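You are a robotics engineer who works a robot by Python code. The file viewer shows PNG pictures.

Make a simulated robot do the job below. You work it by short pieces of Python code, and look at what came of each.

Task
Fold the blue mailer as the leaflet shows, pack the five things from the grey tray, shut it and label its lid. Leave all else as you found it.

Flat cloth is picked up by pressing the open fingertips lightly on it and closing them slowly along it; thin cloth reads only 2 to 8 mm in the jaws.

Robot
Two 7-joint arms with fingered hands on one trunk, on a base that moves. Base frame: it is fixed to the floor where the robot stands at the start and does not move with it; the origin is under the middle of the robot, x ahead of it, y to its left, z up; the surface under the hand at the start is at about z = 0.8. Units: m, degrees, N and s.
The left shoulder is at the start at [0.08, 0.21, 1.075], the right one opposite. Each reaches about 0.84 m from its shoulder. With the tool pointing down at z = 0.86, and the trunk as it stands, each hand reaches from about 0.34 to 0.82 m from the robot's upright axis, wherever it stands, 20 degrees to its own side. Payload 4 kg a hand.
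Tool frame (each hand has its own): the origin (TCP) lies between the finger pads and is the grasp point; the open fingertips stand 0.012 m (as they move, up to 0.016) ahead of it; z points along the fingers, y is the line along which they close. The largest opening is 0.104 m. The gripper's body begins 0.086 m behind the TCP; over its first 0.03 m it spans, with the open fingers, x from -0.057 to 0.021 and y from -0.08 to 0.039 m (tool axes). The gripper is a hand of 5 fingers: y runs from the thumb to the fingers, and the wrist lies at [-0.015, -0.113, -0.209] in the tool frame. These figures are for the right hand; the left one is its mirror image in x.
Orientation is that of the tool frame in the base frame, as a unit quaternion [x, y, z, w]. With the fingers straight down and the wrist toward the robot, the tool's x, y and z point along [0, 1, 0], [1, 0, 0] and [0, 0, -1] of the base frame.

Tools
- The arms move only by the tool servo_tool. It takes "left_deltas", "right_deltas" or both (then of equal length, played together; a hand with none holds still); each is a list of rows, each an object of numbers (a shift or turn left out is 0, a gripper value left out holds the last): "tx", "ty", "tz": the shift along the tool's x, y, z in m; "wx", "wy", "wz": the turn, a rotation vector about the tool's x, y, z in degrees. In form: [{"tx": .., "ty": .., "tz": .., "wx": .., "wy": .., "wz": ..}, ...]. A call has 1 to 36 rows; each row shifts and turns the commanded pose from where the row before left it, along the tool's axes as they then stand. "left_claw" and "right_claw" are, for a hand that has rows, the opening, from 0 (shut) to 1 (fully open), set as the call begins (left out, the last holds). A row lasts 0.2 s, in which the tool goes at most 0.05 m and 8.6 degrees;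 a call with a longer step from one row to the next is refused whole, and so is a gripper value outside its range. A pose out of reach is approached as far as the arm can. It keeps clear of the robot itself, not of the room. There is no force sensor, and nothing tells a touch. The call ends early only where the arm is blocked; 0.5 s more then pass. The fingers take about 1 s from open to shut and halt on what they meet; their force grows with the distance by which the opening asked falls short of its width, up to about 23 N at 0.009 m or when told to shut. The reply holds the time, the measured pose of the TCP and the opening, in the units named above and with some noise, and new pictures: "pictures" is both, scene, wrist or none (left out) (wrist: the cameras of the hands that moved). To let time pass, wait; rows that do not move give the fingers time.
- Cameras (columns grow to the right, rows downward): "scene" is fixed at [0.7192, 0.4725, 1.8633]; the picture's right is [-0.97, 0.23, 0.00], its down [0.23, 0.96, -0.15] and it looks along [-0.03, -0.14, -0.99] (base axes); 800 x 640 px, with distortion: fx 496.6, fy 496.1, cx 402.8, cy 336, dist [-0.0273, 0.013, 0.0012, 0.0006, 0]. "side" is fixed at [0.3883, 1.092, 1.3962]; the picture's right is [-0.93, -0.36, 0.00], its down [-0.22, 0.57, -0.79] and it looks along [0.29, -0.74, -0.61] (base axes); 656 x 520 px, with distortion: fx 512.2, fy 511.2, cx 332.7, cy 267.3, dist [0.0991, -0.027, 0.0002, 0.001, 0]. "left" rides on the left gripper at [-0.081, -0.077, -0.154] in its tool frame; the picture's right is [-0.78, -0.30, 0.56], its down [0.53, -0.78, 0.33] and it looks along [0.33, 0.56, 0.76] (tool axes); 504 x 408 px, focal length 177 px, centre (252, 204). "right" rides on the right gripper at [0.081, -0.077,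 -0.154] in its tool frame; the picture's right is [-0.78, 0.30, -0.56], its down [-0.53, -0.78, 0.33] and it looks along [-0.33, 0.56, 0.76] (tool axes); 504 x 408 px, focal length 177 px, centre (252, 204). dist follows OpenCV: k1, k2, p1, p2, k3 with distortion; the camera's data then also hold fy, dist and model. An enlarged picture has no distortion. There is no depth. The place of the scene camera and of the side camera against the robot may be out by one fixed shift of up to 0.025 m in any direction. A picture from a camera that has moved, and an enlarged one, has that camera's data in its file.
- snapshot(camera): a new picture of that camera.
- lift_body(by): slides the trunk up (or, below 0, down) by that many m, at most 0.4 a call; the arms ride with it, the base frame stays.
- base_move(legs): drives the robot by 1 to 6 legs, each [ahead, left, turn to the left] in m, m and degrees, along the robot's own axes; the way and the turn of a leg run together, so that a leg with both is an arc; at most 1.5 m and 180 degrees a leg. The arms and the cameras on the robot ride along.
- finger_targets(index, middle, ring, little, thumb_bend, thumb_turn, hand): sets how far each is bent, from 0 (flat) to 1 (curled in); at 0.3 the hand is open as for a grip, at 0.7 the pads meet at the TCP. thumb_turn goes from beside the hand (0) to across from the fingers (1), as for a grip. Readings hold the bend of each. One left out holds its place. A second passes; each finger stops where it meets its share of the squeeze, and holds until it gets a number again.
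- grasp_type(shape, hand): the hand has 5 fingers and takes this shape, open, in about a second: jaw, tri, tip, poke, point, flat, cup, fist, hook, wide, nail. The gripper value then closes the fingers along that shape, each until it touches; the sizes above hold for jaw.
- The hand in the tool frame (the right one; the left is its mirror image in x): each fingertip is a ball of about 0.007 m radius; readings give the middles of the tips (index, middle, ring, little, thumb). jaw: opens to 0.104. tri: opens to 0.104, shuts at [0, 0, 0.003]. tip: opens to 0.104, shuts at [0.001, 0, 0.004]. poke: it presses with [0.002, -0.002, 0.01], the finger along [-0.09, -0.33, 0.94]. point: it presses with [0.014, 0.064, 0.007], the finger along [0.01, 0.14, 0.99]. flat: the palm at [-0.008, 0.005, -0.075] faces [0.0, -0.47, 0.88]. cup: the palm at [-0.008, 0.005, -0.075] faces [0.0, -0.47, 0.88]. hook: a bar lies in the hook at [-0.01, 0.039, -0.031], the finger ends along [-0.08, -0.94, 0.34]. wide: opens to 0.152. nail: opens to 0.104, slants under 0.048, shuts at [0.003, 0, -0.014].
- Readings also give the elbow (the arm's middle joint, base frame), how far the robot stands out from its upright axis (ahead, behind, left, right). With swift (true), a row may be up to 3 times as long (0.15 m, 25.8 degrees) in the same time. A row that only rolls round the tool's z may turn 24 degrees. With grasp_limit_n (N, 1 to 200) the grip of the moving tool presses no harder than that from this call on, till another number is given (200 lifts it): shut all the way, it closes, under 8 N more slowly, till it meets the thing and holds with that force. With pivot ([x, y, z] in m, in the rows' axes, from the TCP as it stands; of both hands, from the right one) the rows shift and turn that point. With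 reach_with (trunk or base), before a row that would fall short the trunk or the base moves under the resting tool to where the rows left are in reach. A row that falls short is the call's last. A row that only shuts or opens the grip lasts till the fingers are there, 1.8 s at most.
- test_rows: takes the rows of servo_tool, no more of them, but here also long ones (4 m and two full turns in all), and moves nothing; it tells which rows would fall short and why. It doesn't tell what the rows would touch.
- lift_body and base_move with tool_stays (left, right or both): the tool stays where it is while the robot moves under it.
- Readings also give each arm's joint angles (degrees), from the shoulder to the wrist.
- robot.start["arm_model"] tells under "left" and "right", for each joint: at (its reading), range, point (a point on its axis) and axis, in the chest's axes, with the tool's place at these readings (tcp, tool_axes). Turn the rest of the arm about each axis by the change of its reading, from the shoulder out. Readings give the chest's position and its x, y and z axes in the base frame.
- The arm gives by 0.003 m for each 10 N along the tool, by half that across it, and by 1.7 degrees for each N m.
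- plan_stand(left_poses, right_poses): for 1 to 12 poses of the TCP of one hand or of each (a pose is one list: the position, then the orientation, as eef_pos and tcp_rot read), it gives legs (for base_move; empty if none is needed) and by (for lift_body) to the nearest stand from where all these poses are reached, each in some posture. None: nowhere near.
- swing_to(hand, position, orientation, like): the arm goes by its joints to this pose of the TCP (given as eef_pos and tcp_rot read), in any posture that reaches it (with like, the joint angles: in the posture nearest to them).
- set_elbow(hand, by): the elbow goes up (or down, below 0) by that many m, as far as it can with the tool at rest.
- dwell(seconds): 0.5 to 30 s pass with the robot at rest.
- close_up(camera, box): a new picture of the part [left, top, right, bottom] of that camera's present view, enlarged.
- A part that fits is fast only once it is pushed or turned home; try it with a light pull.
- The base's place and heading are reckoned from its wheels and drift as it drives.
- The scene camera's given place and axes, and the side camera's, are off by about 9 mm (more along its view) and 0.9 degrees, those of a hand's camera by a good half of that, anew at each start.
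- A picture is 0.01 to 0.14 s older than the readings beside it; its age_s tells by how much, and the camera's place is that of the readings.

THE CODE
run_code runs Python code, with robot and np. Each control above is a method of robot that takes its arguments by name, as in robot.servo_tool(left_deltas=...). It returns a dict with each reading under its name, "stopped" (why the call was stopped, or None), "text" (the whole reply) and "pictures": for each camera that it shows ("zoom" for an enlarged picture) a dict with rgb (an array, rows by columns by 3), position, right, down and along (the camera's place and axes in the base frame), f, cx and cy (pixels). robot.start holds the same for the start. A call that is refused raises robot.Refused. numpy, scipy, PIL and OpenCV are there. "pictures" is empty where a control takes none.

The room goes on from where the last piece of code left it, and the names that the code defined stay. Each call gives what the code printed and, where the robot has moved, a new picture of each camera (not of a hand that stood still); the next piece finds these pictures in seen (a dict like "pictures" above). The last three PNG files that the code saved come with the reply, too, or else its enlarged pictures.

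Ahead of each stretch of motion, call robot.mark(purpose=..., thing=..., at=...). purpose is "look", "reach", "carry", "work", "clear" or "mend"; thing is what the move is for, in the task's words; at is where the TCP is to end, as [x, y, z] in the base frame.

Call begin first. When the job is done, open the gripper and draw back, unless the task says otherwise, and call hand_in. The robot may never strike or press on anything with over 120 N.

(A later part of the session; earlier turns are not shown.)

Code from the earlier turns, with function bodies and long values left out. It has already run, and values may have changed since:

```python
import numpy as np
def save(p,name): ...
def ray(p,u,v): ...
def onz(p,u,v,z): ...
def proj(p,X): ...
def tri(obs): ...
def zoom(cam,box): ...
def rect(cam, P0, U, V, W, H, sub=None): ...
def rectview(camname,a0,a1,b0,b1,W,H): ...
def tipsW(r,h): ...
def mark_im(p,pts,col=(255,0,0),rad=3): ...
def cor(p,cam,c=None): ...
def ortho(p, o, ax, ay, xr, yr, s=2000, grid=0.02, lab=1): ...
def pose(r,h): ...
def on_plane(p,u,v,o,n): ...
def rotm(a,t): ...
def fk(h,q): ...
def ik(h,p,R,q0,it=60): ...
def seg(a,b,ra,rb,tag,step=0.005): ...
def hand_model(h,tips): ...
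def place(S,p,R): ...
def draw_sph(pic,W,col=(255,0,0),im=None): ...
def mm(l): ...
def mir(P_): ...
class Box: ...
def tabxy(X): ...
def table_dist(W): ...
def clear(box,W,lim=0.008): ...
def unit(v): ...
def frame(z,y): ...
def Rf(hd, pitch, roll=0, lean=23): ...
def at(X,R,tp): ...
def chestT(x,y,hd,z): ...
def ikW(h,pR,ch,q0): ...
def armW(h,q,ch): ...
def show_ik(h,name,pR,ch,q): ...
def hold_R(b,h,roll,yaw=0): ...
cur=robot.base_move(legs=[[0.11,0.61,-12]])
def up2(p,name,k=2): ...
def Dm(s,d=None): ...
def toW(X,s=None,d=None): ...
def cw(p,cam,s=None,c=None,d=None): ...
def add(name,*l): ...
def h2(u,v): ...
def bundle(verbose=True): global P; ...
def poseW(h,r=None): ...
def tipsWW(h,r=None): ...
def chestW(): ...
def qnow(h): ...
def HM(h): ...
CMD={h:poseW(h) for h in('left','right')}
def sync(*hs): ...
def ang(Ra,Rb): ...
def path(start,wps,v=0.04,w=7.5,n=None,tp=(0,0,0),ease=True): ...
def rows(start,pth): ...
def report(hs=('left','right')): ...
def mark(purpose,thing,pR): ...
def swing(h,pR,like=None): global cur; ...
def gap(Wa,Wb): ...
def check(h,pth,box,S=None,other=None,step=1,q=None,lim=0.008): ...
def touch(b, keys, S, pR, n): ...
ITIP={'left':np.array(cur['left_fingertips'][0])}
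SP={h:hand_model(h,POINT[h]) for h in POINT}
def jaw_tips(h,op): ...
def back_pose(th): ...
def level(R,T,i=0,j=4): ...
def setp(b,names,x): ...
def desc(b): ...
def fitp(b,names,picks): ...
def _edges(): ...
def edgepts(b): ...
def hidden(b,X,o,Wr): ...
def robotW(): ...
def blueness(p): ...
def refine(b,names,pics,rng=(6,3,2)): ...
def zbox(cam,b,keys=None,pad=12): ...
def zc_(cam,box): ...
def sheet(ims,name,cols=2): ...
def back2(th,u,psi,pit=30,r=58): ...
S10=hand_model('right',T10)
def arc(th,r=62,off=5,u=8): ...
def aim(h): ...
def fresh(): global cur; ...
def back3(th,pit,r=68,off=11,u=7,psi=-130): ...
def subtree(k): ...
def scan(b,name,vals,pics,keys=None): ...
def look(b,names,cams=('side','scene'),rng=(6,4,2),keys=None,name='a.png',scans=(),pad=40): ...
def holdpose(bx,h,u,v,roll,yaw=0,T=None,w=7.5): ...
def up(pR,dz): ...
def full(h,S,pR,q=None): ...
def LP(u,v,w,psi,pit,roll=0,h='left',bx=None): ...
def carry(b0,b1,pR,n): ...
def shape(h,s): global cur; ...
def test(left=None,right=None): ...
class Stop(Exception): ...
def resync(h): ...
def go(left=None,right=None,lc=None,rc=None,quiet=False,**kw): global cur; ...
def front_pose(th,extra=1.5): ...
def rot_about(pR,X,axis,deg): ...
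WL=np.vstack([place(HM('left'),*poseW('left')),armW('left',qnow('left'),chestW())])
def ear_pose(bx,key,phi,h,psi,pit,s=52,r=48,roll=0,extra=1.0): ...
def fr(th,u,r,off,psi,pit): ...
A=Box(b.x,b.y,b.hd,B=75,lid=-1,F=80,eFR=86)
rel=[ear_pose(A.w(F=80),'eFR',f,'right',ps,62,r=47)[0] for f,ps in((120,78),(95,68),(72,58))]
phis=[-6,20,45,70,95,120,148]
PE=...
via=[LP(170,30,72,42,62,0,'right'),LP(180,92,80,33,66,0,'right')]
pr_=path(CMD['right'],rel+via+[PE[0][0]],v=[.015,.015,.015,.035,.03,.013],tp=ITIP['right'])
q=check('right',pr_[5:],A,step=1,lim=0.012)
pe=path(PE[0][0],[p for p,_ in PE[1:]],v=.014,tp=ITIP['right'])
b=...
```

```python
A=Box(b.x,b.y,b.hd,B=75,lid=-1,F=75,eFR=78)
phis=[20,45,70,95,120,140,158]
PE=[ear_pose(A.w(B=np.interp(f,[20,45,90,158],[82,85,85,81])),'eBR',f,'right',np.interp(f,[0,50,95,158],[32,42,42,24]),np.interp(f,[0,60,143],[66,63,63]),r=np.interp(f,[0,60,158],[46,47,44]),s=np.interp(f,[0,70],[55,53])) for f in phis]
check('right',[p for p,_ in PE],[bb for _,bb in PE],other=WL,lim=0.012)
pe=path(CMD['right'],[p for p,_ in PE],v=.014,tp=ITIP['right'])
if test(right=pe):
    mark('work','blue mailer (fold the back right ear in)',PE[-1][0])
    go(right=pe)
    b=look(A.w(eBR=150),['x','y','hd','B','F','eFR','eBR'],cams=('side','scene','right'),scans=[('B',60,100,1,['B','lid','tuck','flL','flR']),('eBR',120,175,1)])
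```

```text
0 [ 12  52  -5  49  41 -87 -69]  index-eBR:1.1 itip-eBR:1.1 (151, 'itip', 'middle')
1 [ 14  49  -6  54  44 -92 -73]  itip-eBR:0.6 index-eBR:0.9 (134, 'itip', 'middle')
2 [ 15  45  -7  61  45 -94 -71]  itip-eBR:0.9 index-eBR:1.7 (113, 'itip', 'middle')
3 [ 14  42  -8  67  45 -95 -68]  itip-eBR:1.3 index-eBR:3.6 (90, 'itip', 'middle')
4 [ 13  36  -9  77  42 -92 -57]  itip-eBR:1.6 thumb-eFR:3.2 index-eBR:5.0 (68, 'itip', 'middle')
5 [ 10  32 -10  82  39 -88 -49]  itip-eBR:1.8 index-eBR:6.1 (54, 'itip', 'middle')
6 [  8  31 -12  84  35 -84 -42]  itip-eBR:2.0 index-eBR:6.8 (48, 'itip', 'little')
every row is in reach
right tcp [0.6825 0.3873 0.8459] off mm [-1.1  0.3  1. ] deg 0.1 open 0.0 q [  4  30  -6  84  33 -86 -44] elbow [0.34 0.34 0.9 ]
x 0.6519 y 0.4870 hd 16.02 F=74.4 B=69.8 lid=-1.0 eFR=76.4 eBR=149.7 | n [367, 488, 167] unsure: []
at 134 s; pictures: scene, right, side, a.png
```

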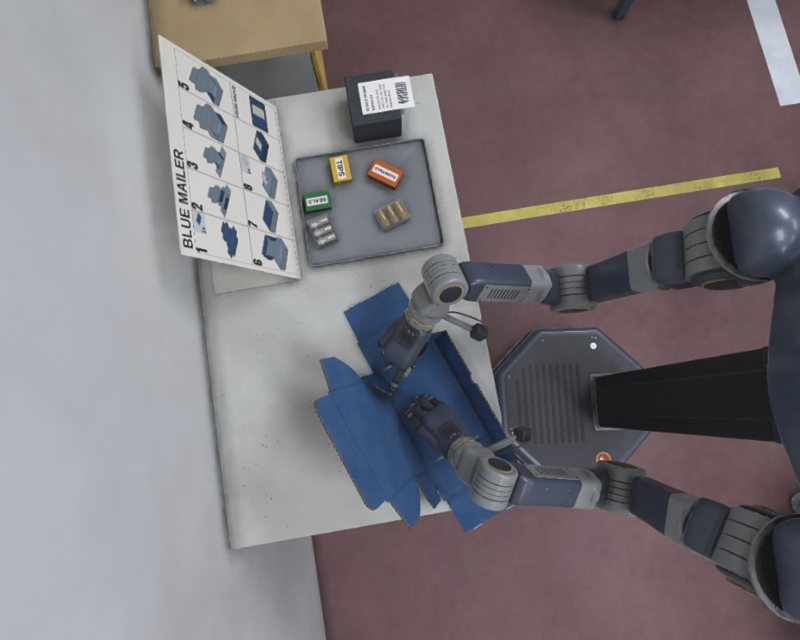

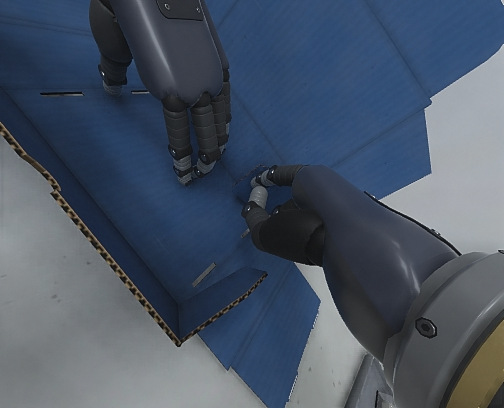

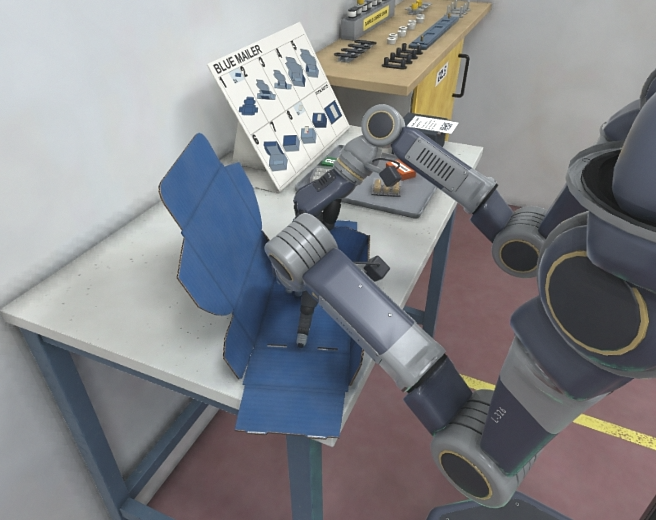

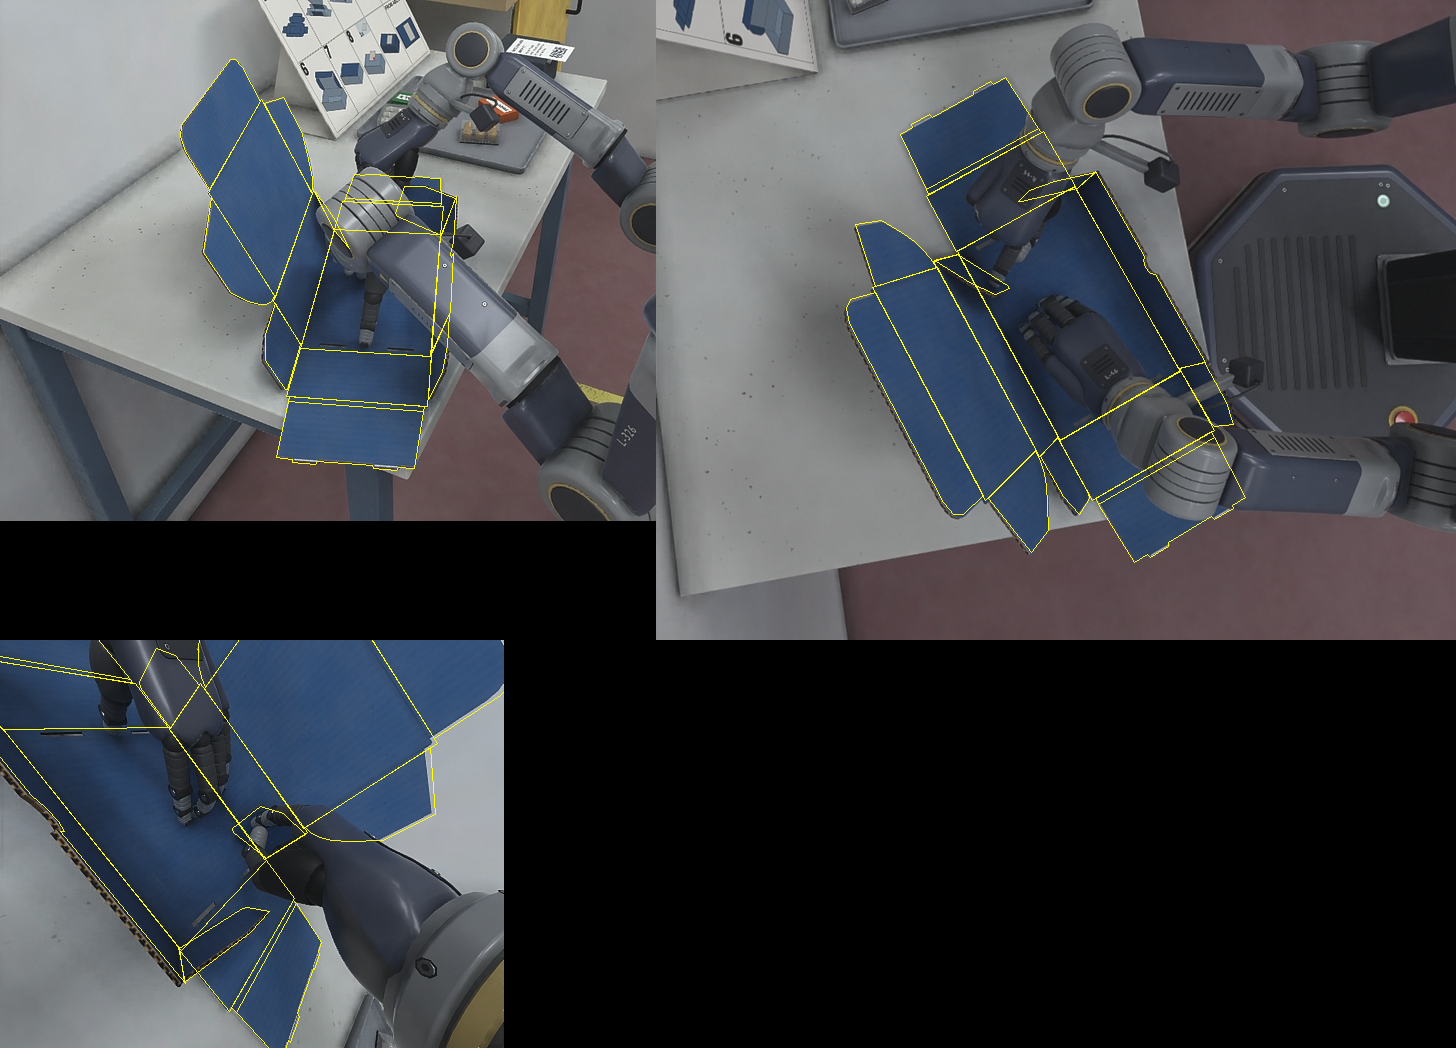

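```python
A=Box(b.x,b.y,b.hd,B=70,lid=-1,F=74.4,eFR=77,eBR=82)
rel=[ear_pose(A.w(B=74),'eBR',f,'right',ps,63,r=r_,s=53)[0] for f,ps,r_ in((135,28,44),(110,34,44),(85,38,46))]
def wallpinch(bx,u,r,lean=None):
    Rw=bx.frames()['F'][0];a=-Rw[:,1];n=Rw[:,2]
    return (bx.pt('F',u,-75-r,0),frame(-a,n))
gp=wallpinch(A,48,46);ga=(gp[0]-gp[1][:,2]*.055,gp[1])
pa=path(CMD['right'],rel+[LP(135,15,100,32,63,0,'right'),(A.W(80,-85,135),Rf(A.hd+14,58))],v=[.014,.014,.014,.025,.035],tp=ITIP['right'])
q=check('right',pa[4:],A,other=WL,lim=0.012,step=1)
S4=hand_model('right',jaw_tips('right',.45))
print(clear(A,place(S10,*pa[-1]),0.03),gap(place(S10,*pa[-1]),WL))
pb=path(pa[-1],[ga,gp],v=[.025,.013])
q=check('right',pb,A,S4,other=WL,lim=0.015,q=q)
check('right',[wallpinch(A.w(F=88),48,46)],A.w(F=88),hand_model('right',jaw_tips('right',.02)),other=WL,q=q)
test(right=pa+pb)
```

```text
0 [ 12  41  -5  69  42 -94 -63]  itip-eBR:-7.2 index-eBR:-5.8 (96, 'itip', 'middle')
1 [ 14  42  -6  70  43 -95 -63]  itip-eBR:1.1 index-eBR:4.7 (105, 'itip', 'middle')
2 [ 16  41  -6  77  43 -98 -57]   (113, 'itip', 'middle')
3 [ 17  38  -7  86  42 -99 -50]   (115, 'itip', 'middle')
4 [ 17  32  -8  97  41 -99 -41]   (104, 'itip', 'middle')
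5 [ 15  26 -10 110  37 -99 -31]   (83, 'itip', 'middle')
6 [ 13  22 -12 116  33 -98 -25]   (70, 'itip', 'index')
 (76, 'itip', 'index')
0 [ 13  17 -13 119  30 -94 -23]   (78, 'itip', 'index')
1 [ 11   7 -15 125  23 -85 -20]   (68, 'itip', 'index')
2 [ 10   0 -16 126  17 -76 -17]   (64, 'itip', 'index')
3 [ 10  -2 -16 125  17 -73 -18]   (62, 'itip', 'index')
4 [ 10  -4 -16 124  17 -70 -20]   (60, 'itip', 'index')
5 [ 10  -5 -16 122  17 -68 -21]   (58, 'itip', 'index')
6 [  9  -5 -16 120  17 -66 -21]   (54, 'itip', 'index')
7 [  9  -4 -16 118  17 -65 -21]   (52, 'itip', 'index')
0 [  6  11 -20 112  12 -84 -10]  itip-F:-0.7 middle-F:-0.7 thumb-F:-0.5 ring-F:0.3 little-F:2.2 index-F:2.6 (50, 'index', 'index')
every row is in reach
at 134 s; pictures: scene, side
```

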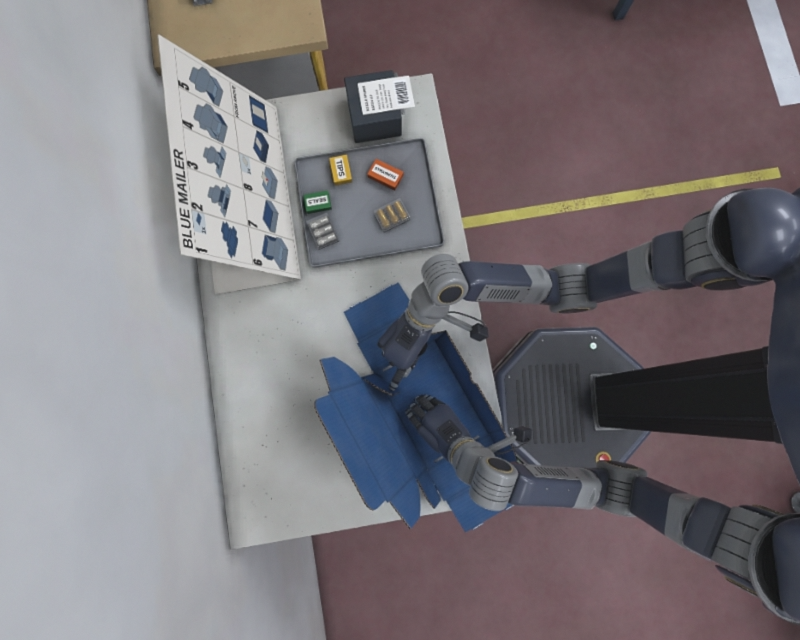

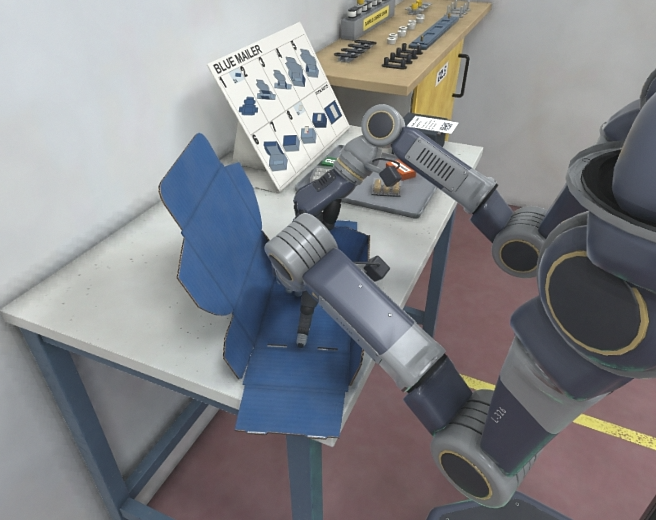

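```python
mark('reach','blue mailer (hold the front wall)',gp)
go(right=pa);shape('right','jaw')
b=look(A,['x','y','hd','B','F','eFR','eBR'],cams=('side','scene','right'),scans=[('B',60,90,1,['B','lid','tuck','flL','flR']),('eBR',60,110,1)])
```

```text
right tcp [0.5919 0.3863 0.9376] off mm [-0.4 -0.4  2.8] deg 0.2 open 0.0 q [   6   22   -3  117   32 -100  -28] elbow [0.3  0.35 0.89]
x 0.6518 y 0.4882 hd 16.11 F=75.2 B=68.4 lid=-1.0 eFR=73.6 eBR=79.0 | n [338, 451, 373] unsure: []
at 138 s; pictures: scene, right, side, a.png
```

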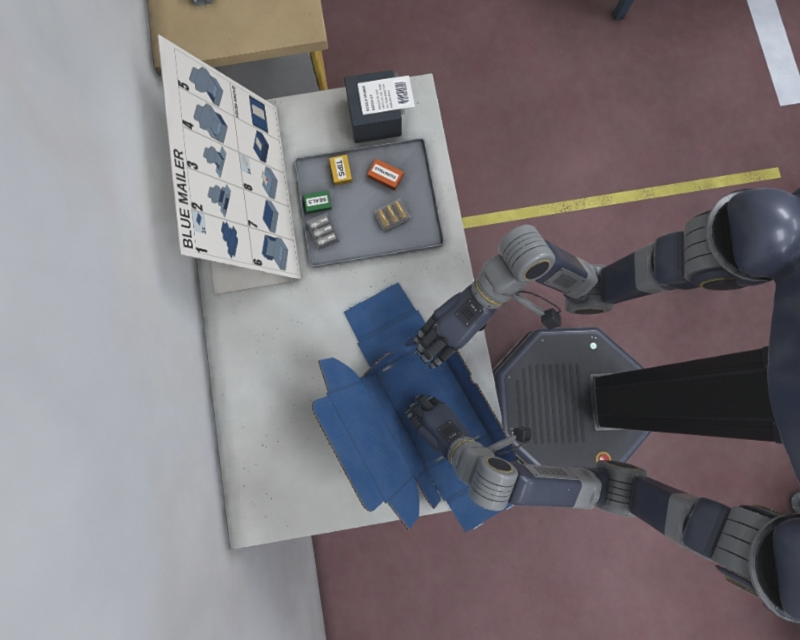

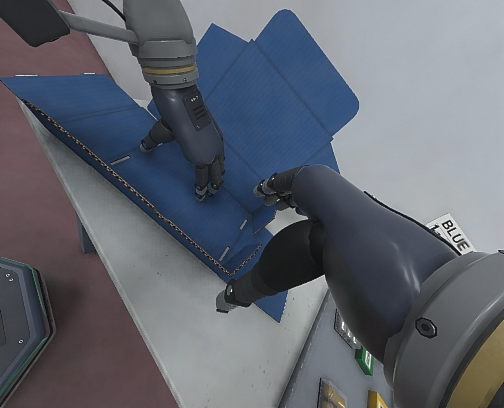

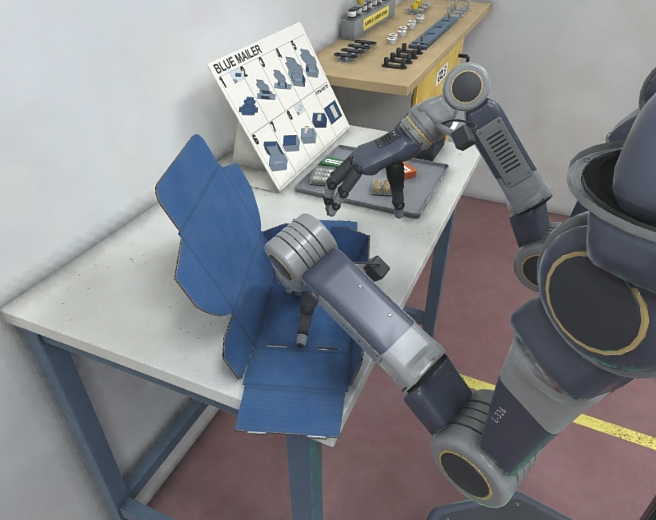

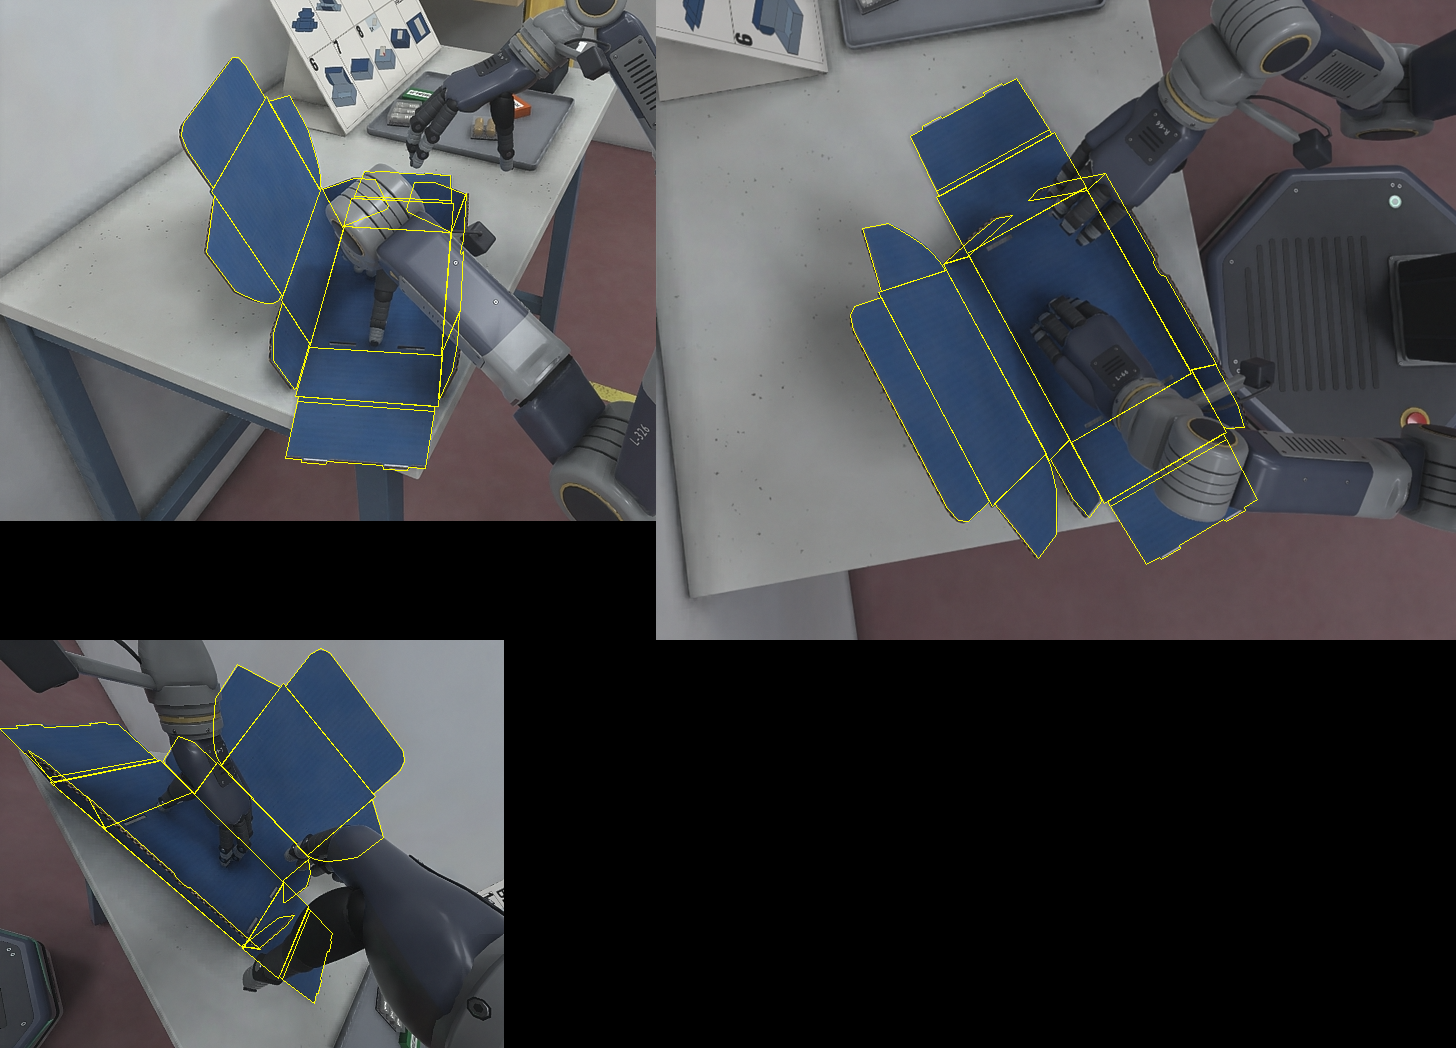

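```python
A=b.w()
gp=wallpinch(A,48,46);ga=(gp[0]-gp[1][:,2]*.055,gp[1])
mark('reach','blue mailer (hold the front wall)',gp)
go(right=path(CMD['right'],[ga,gp],v=[.025,.013]),rc=0.4)
def grip(h,c,**kw): return go(**{h:[CMD[h]],h[0]+'c':c},**kw)
grip('right',0.0,grasp_limit_n=16);print(cur['right_fingertips'])
g2=up(wallpinch(A.w(F=87),48,46),-.002)
mark('work','blue mailer (hold the front wall upright)',g2)
go(right=path(CMD['right'],[g2],v=.005,w=5))
b=look(A.w(F=87),['x','y','hd','B','F','eFR','eBR'],cams=('side','scene','left'))
```

```text
right tcp [0.5821 0.4191 0.8475] off mm [0.3 1.1 1.7] deg 0.4 open 0.0406 q [  0  -3  -7 119  17 -66 -20] elbow [0.17 0.38 0.88]
right tcp [0.5824 0.4189 0.8477] off mm [0.6 0.9 1.9] deg 0.6 open 0.0 q [  0  -3  -7 119  17 -66 -20] elbow [0.17 0.38 0.88]
[[0.0061, 0.0044, 0.0041], [-0.0111, 0.005, 0.0015], [-0.0279, 0.0027, 0.0007], [-0.0427, 0.0015, -0.0123], [0.0, -0.0083, 0.0028]]
right tcp [0.5909 0.4215 0.8493] off mm [0.1 0.9 4.1] deg 0.3 open 0.0 q [ -3   9 -10 113  11 -83 -12] elbow [0.24 0.37 0.88]
x 0.6523 y 0.4880 hd 16.13 F=84.5 B=68.5 lid=-1.0 eFR=76.1 eBR=79.1 | n [298, 461, 293] unsure: []
at 144 s; pictures: scene, right, side, a.png
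```

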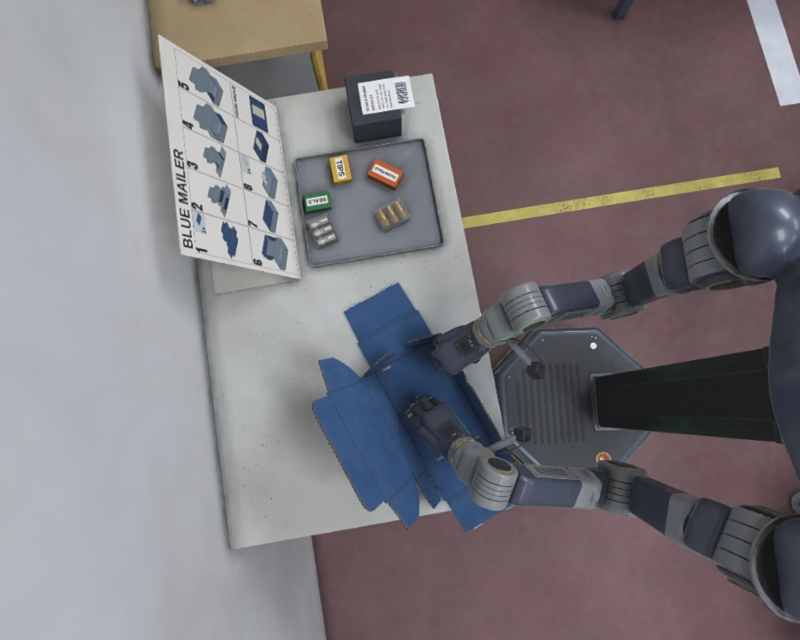

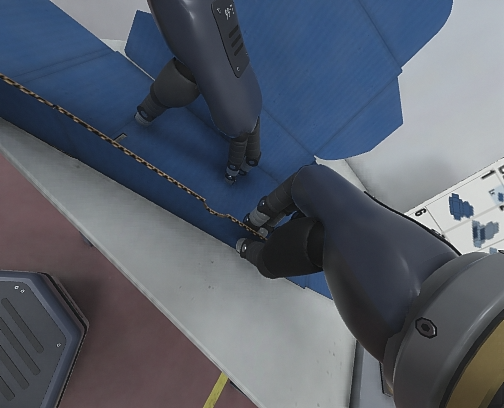

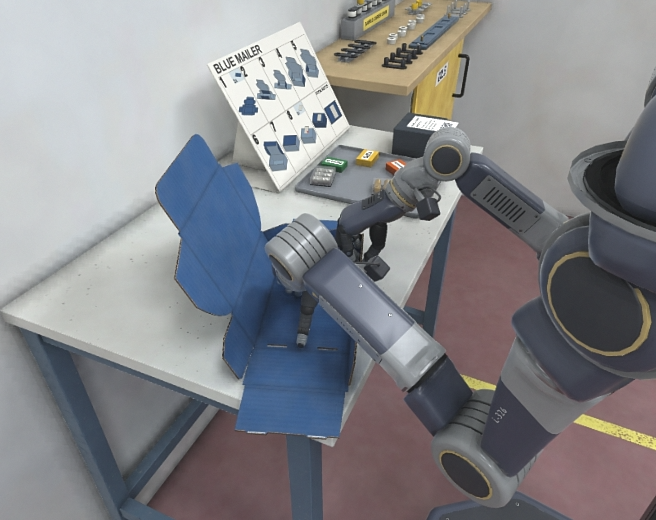

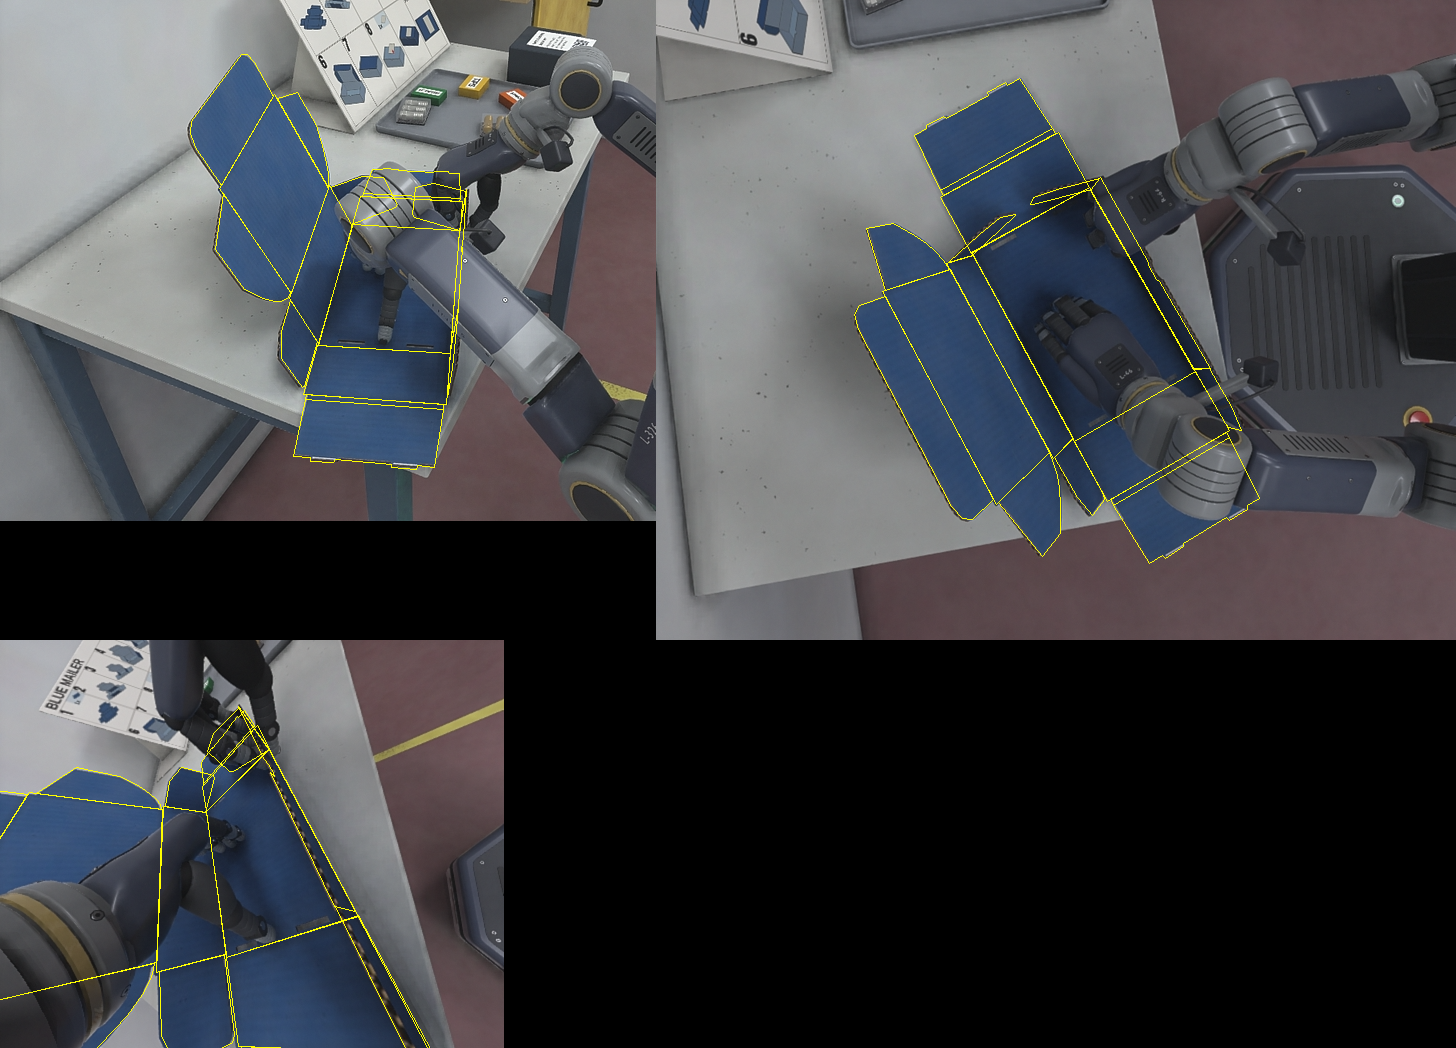

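```python
A=b.w(F=88)
WR=np.vstack([place(HM('right'),*poseW('right')),armW('right',qnow('right'),chestW())])
def ear_pose(bx,key,phi,h,psi,pit,s=52,r=48,roll=0,extra=1.0):
    bb=bx.w(**{key:phi});su=1 if key[2]=='R' else -1;sv=1 if key[1]=='B' else -1
    n=bb.frames()[key][0][:,2];R=Rf(bx.hd+psi,pit,roll)
    p,R=at(bb.pt(key,su*(112.5+s),sv*(75+r),-8.5),R,ITIP[h]);S=SP[h][np.isin(SP[h][:,4],[0,8])]
    for _ in range(6):
        d=bb.dist(place(S,p,R))[key].min()
        if d<0:p=p+n*d
    return (p-n*extra/1000,R),bb
phis=[-8,20,45,70,95,120,140,156]
PE=[ear_pose(A,'eFL',f,'left',np.interp(f,[0,70,156],[-66,-78,-100]),np.interp(f,[0,60,150],[36,45,62]),r=np.interp(f,[0,156],[42,48]),s=54) for f in phis]
p,R=CMD['left']
m1=(A.W(-135,5,72),Rf(A.hd-85,58))
pa=path(CMD['left'],[(p+[0,0,.022],R),m1],v=[.012,.03])
q=check('left',pa,A,other=WR,lim=0.012,step=2)
print(clear(A,place(SP['left'],*m1),0.02))
pb=path(m1,[LP(-165,-55,92,-76,42),LP(-175,-100,72,-66,36),PE[0][0]],v=[.035,.025,.015],tp=ITIP['left'])
q=check('left',pb,A,SP['left'],other=WR,lim=0.012,step=1,q=q)
check('left',[p for p,_ in PE],[bb for _,bb in PE],SP['left'],q=q,other=WR,lim=0.012)
pe=path(PE[0][0],[p for p,_ in PE[1:]],v=.014,tp=ITIP['left'])
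test(left=pa+pb+pe)
```

```text
0 [-29  20  18  94  15 -86 -48]  itip-base:-5.8 middle-base:-4.8 itip-table:-2.8 middle-table:-1.8 ring-base:0.6 thumb-base:1.6 thumb-oL:3.2 (51, 'index', 'index')
2 [-28  22  18  96  16 -89 -47]   (48, 'index', 'index')
4 [-23  19  22 103  26 -94 -50]   (79, 'index', 'index')
6 [ -15   16   26  108   36 -101  -55]   (115, 'itip', 'index')

0 [ -13   12   28  112   40 -100  -55]   (122, 'itip', 'index')
1 [-10   3  32 117  50 -98 -58]   (151, 'itip', 'index')
2 [ -8  -7  36 121  60 -92 -62]   (174, 'itip', 'index')
3 [ -7 -18  35 123  69 -83 -66]   (174, 'index', 'cam')
4 [ -3 -33  29 127  75 -69 -72]   (170, 'index', 'cam')
5 [  2 -43  22 126  81 -59 -82]   (173, 'index', 'cam')
6 [  3 -43  19 124  82 -58 -85]   (178, 'index', 'cam')
7 [  4 -42  18 122  81 -57 -86]   (183, 'index', 'cam')
8 [  4 -41  17 120  81 -56 -87]  itip-eFL:8.4 index-eFL:11.5 (186, 'index', 'cam')
0 [  4 -41  17 120  81 -56 -87]  itip-eFL:1.0 index-eFL:2.6 (186, 'index', 'cam')
1 [ -1 -31  24 119  74 -65 -77]  itip-eFL:1.0 index-eFL:6.5 (192, 'itip', 'index')
2 [ -7 -20  30 117  67 -74 -70]  itip-eFL:1.0 index-eFL:8.4 (184, 'itip', 'index')
3 [-11 -10  33 114  58 -83 -66]  itip-eFL:1.0 index-eFL:8.8 (169, 'itip', 'index')
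4 [-14   2  34 110  50 -93 -65]  itip-eFL:1.0 index-eFL:8.0 (149, 'itip', 'index')
5 [ -16   10   31  106   42 -100  -65]  itip-eFL:1.0 index-eFL:6.4 (126, 'itip', 'index')
6 [ -17   15   27  104   37 -104  -65]  itip-eFL:1.0 index-eFL:4.9 (107, 'itip', 'index')
7 [ -17   17   24  103   36 -106  -65]  itip-eFL:1.0 index-eFL:3.8 (95, 'itip', 'index')
every row is in reach
at 146 s; pictures: scene, side
```

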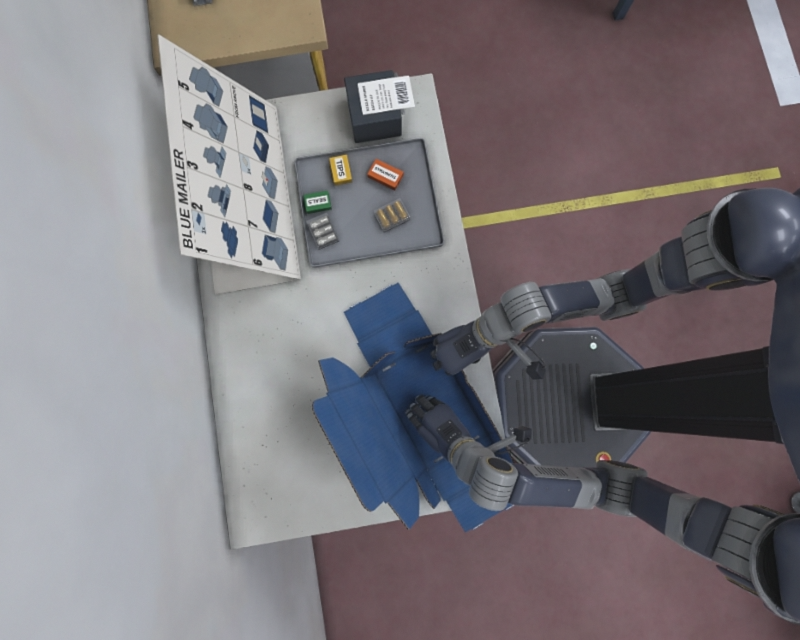

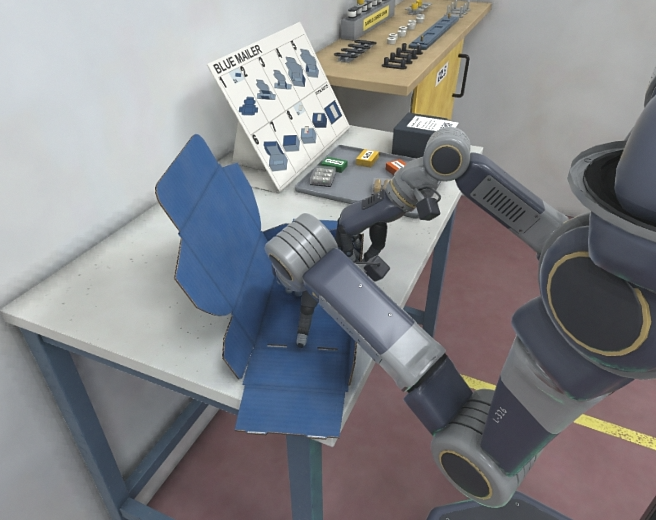

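```python
PE=[ear_pose(A,'eFL',f,'left',np.interp(f,[0,70,156],[-84,-86,-100]),np.interp(f,[0,60,150],[38,46,62]),r=np.interp(f,[0,156],[42,48]),s=54) for f in phis]
pb=path(m1,[LP(-165,-55,92,-86,44),LP(-172,-96,72,-84,38),PE[0][0]],v=[.035,.025,.015],tp=ITIP['left'])
q=check('left',pb,A,SP['left'],other=WR,lim=0.012,step=2)
check('left',[p for p,_ in PE],[bb for _,bb in PE],SP['left'],q=q,other=WR,lim=0.012,step=2)
pe=path(PE[0][0],[p for p,_ in PE[1:]],v=.014,tp=ITIP['left'])
if test(left=pa+pb+pe):
    mark('reach','blue mailer (front left ear)',PE[0][0])
    p,R=CMD['right'];go(right=path(CMD['right'],[(p+A.R@mm([0,3,-1.5]),R)],v=.002),left=[CMD['left']]*2+pa)
    shape('left','point')
    go(left=pb)
    b=look(A,['x','y','hd','B','F'],cams=('side','scene','right'))
```

```text
0 [ -15   13   31  111   40 -102  -57]   (124, 'itip', 'index')
2 [  -8    0   38  116   60 -103  -67]   (177, 'index', 'cam')
4 [ -8 -20  37 119  76 -89 -76]   (172, 'index', 'cam')
6 [ -9 -24  34 114  78 -81 -82]  itip-eFL:10.7 index-eFL:11.4 (184, 'index', 'cam')
7 [ -9 -25  33 113  78 -80 -83]  index-eFL:9.9 itip-eFL:9.9 (188, 'index', 'cam')
0 [-10 -25  34 113  79 -80 -83]  index-eFL:1.0 itip-eFL:1.0 (188, 'index', 'cam')
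2 [-17  -9  44 110  66 -91 -75]  itip-eFL:1.0 index-eFL:7.0 (184, 'itip', 'index')
4 [ -21    8   43  106   47 -101  -71]  itip-eFL:1.0 index-eFL:7.9 (149, 'itip', 'index')
6 [ -23   17   34  103   35 -106  -68]  itip-eFL:1.0 index-eFL:5.0 (107, 'itip', 'index')
7 [ -23   18   31  103   34 -107  -67]  itip-eFL:1.0 index-eFL:3.8 (95, 'itip', 'index')
every row is in reach
left tcp [0.6189 0.6195 0.8704] off mm [-0.7  0.4 -1.4] deg 0.4 open 0.0961 q [ -17   16   28  109   36 -101  -55] elbow [0.35 0.75 0.88]
right tcp [0.5942 0.4227 0.8483] off mm [0.5 1.3 4.6] deg 0.4 open 0.0 q [ -3  10 -10 113  11 -83 -12] elbow [0.24 0.37 0.87]
left tcp [0.5062 0.6752 0.8099] off mm [-0.5 -0.6 -2.1] deg 0.4 open 0.0959 q [ -6 -24  31 113  78 -81 -84] elbow [0.16 0.82 0.91]
x 0.6559 y 0.4867 hd 14.41 F=86.4 B=68.3 lid=-1.0 eFR=76.1 eBR=79.1 | n [426, 470, 216] unsure: []
at 154 s; pictures: scene, left, side, a.png
```

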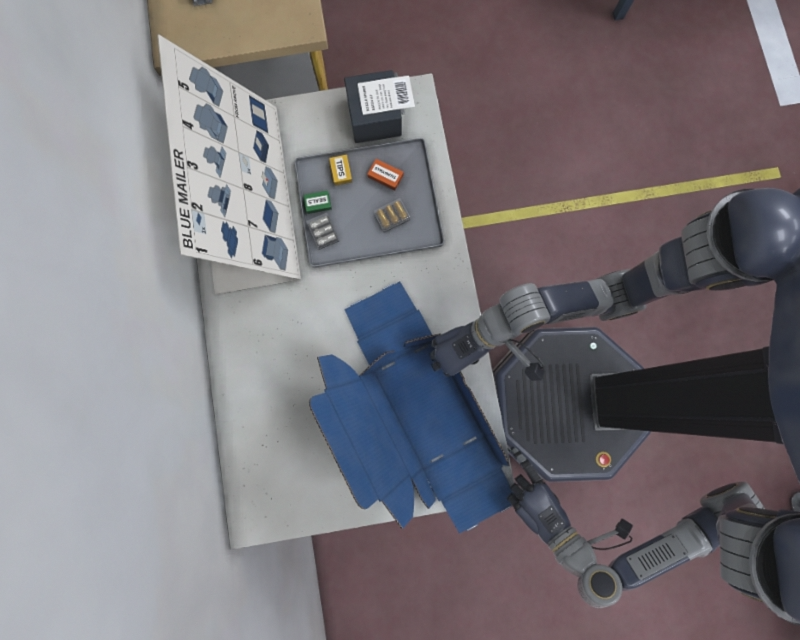

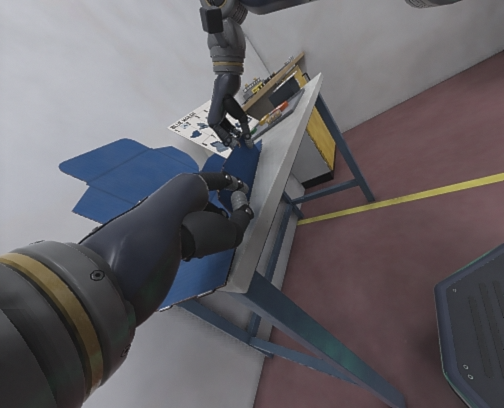

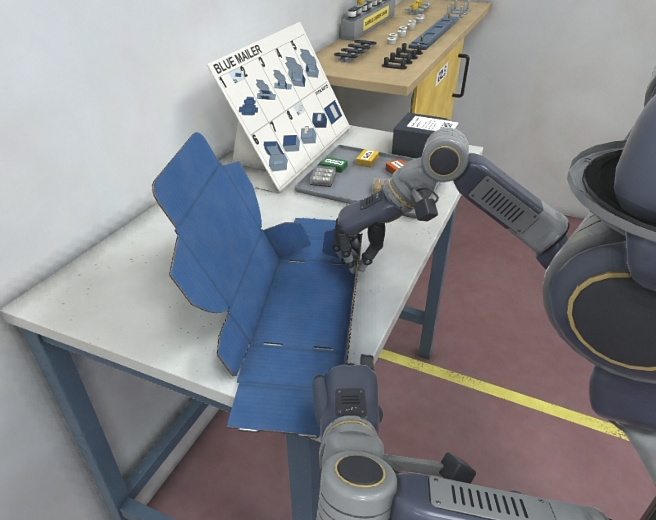

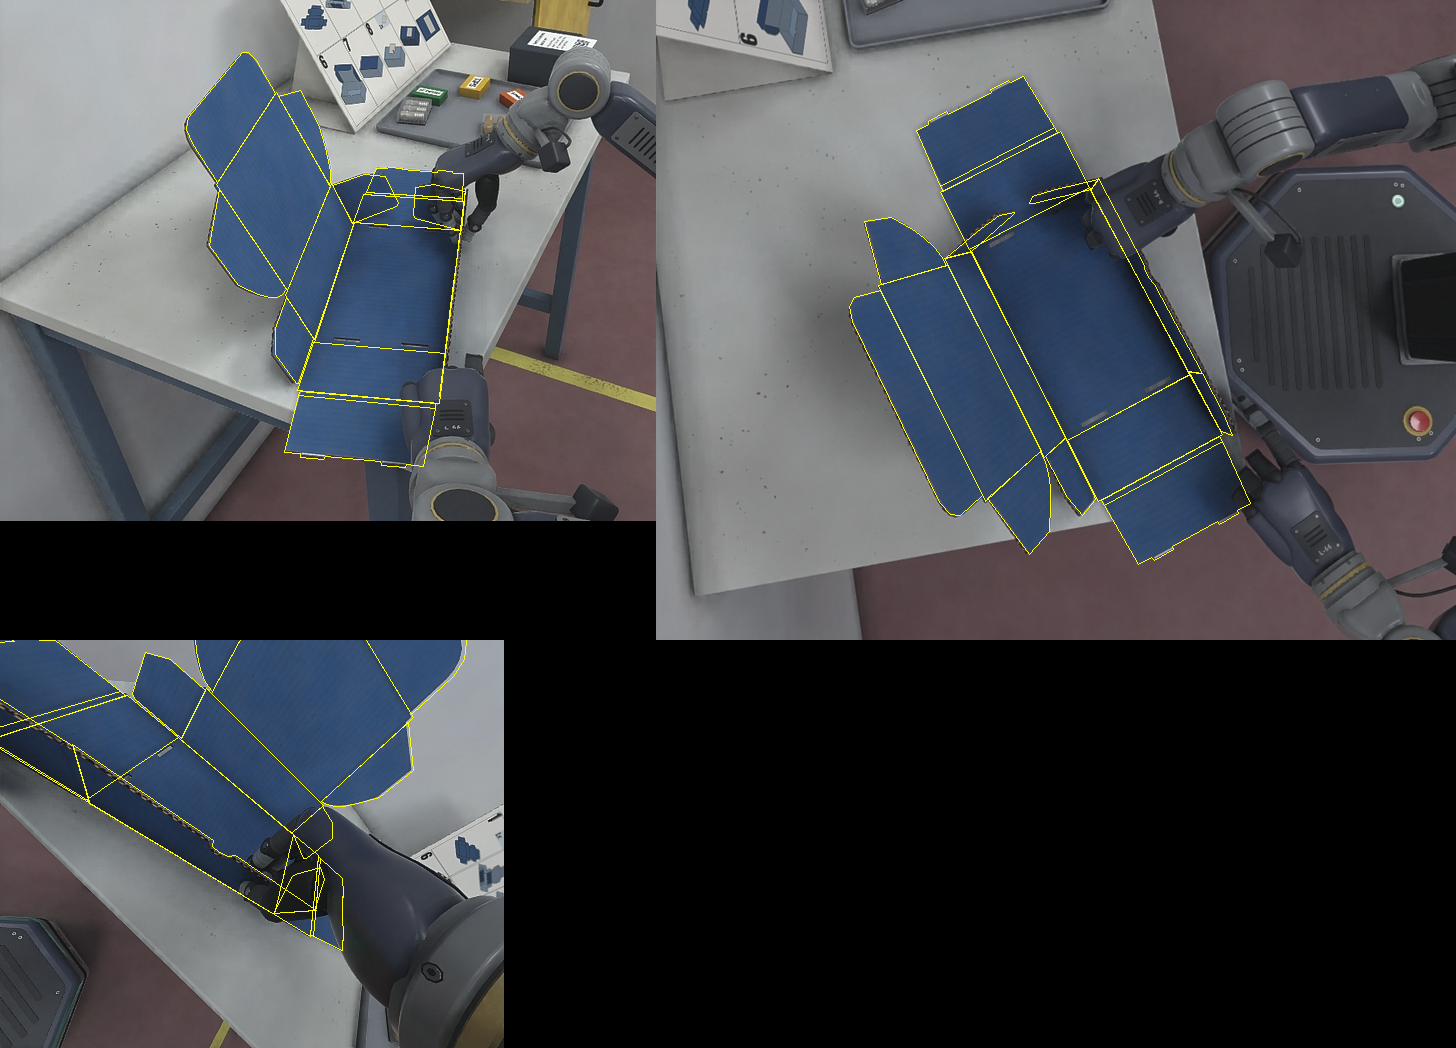

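```python
def earL(A,key,fs):
    if key=='eFL': return [ear_pose(A,key,f,'left',np.interp(f,[0,70,156],[-84,-86,-100]),np.interp(f,[0,60,150],[38,46,62]),r=np.interp(f,[0,156],[42,48]),s=54) for f in fs]
A=b.w();PE=earL(A,'eFL',[0,20,45,70,95])
mark('work','blue mailer (fold the front left ear in)',PE[-1][0])
go(left=path(CMD['left'],[p for p,_ in PE],v=.014,tp=ITIP['left']))
b=look(A.w(eFL=95),['x','y','hd','B','F','eFL'],cams=('side','scene','right'),rng=(15,8,4,2))
```

```text
left tcp [0.6026 0.6581 0.833 ] off mm [ 0.4  0.9 -1.2] deg 0.5 open 0.0 q [ -13    9   35  104   48 -102  -72] elbow [0.32 0.76 0.87]
x 0.6721 y 0.4852 hd 11.16 F=76.4 B=75.8 lid=-1.0 eFR=76.1 eBR=79.1 eFL=94.9 | n [45, 85, 44] unsure: []
at 156 s; pictures: scene, left, side, a.png
```

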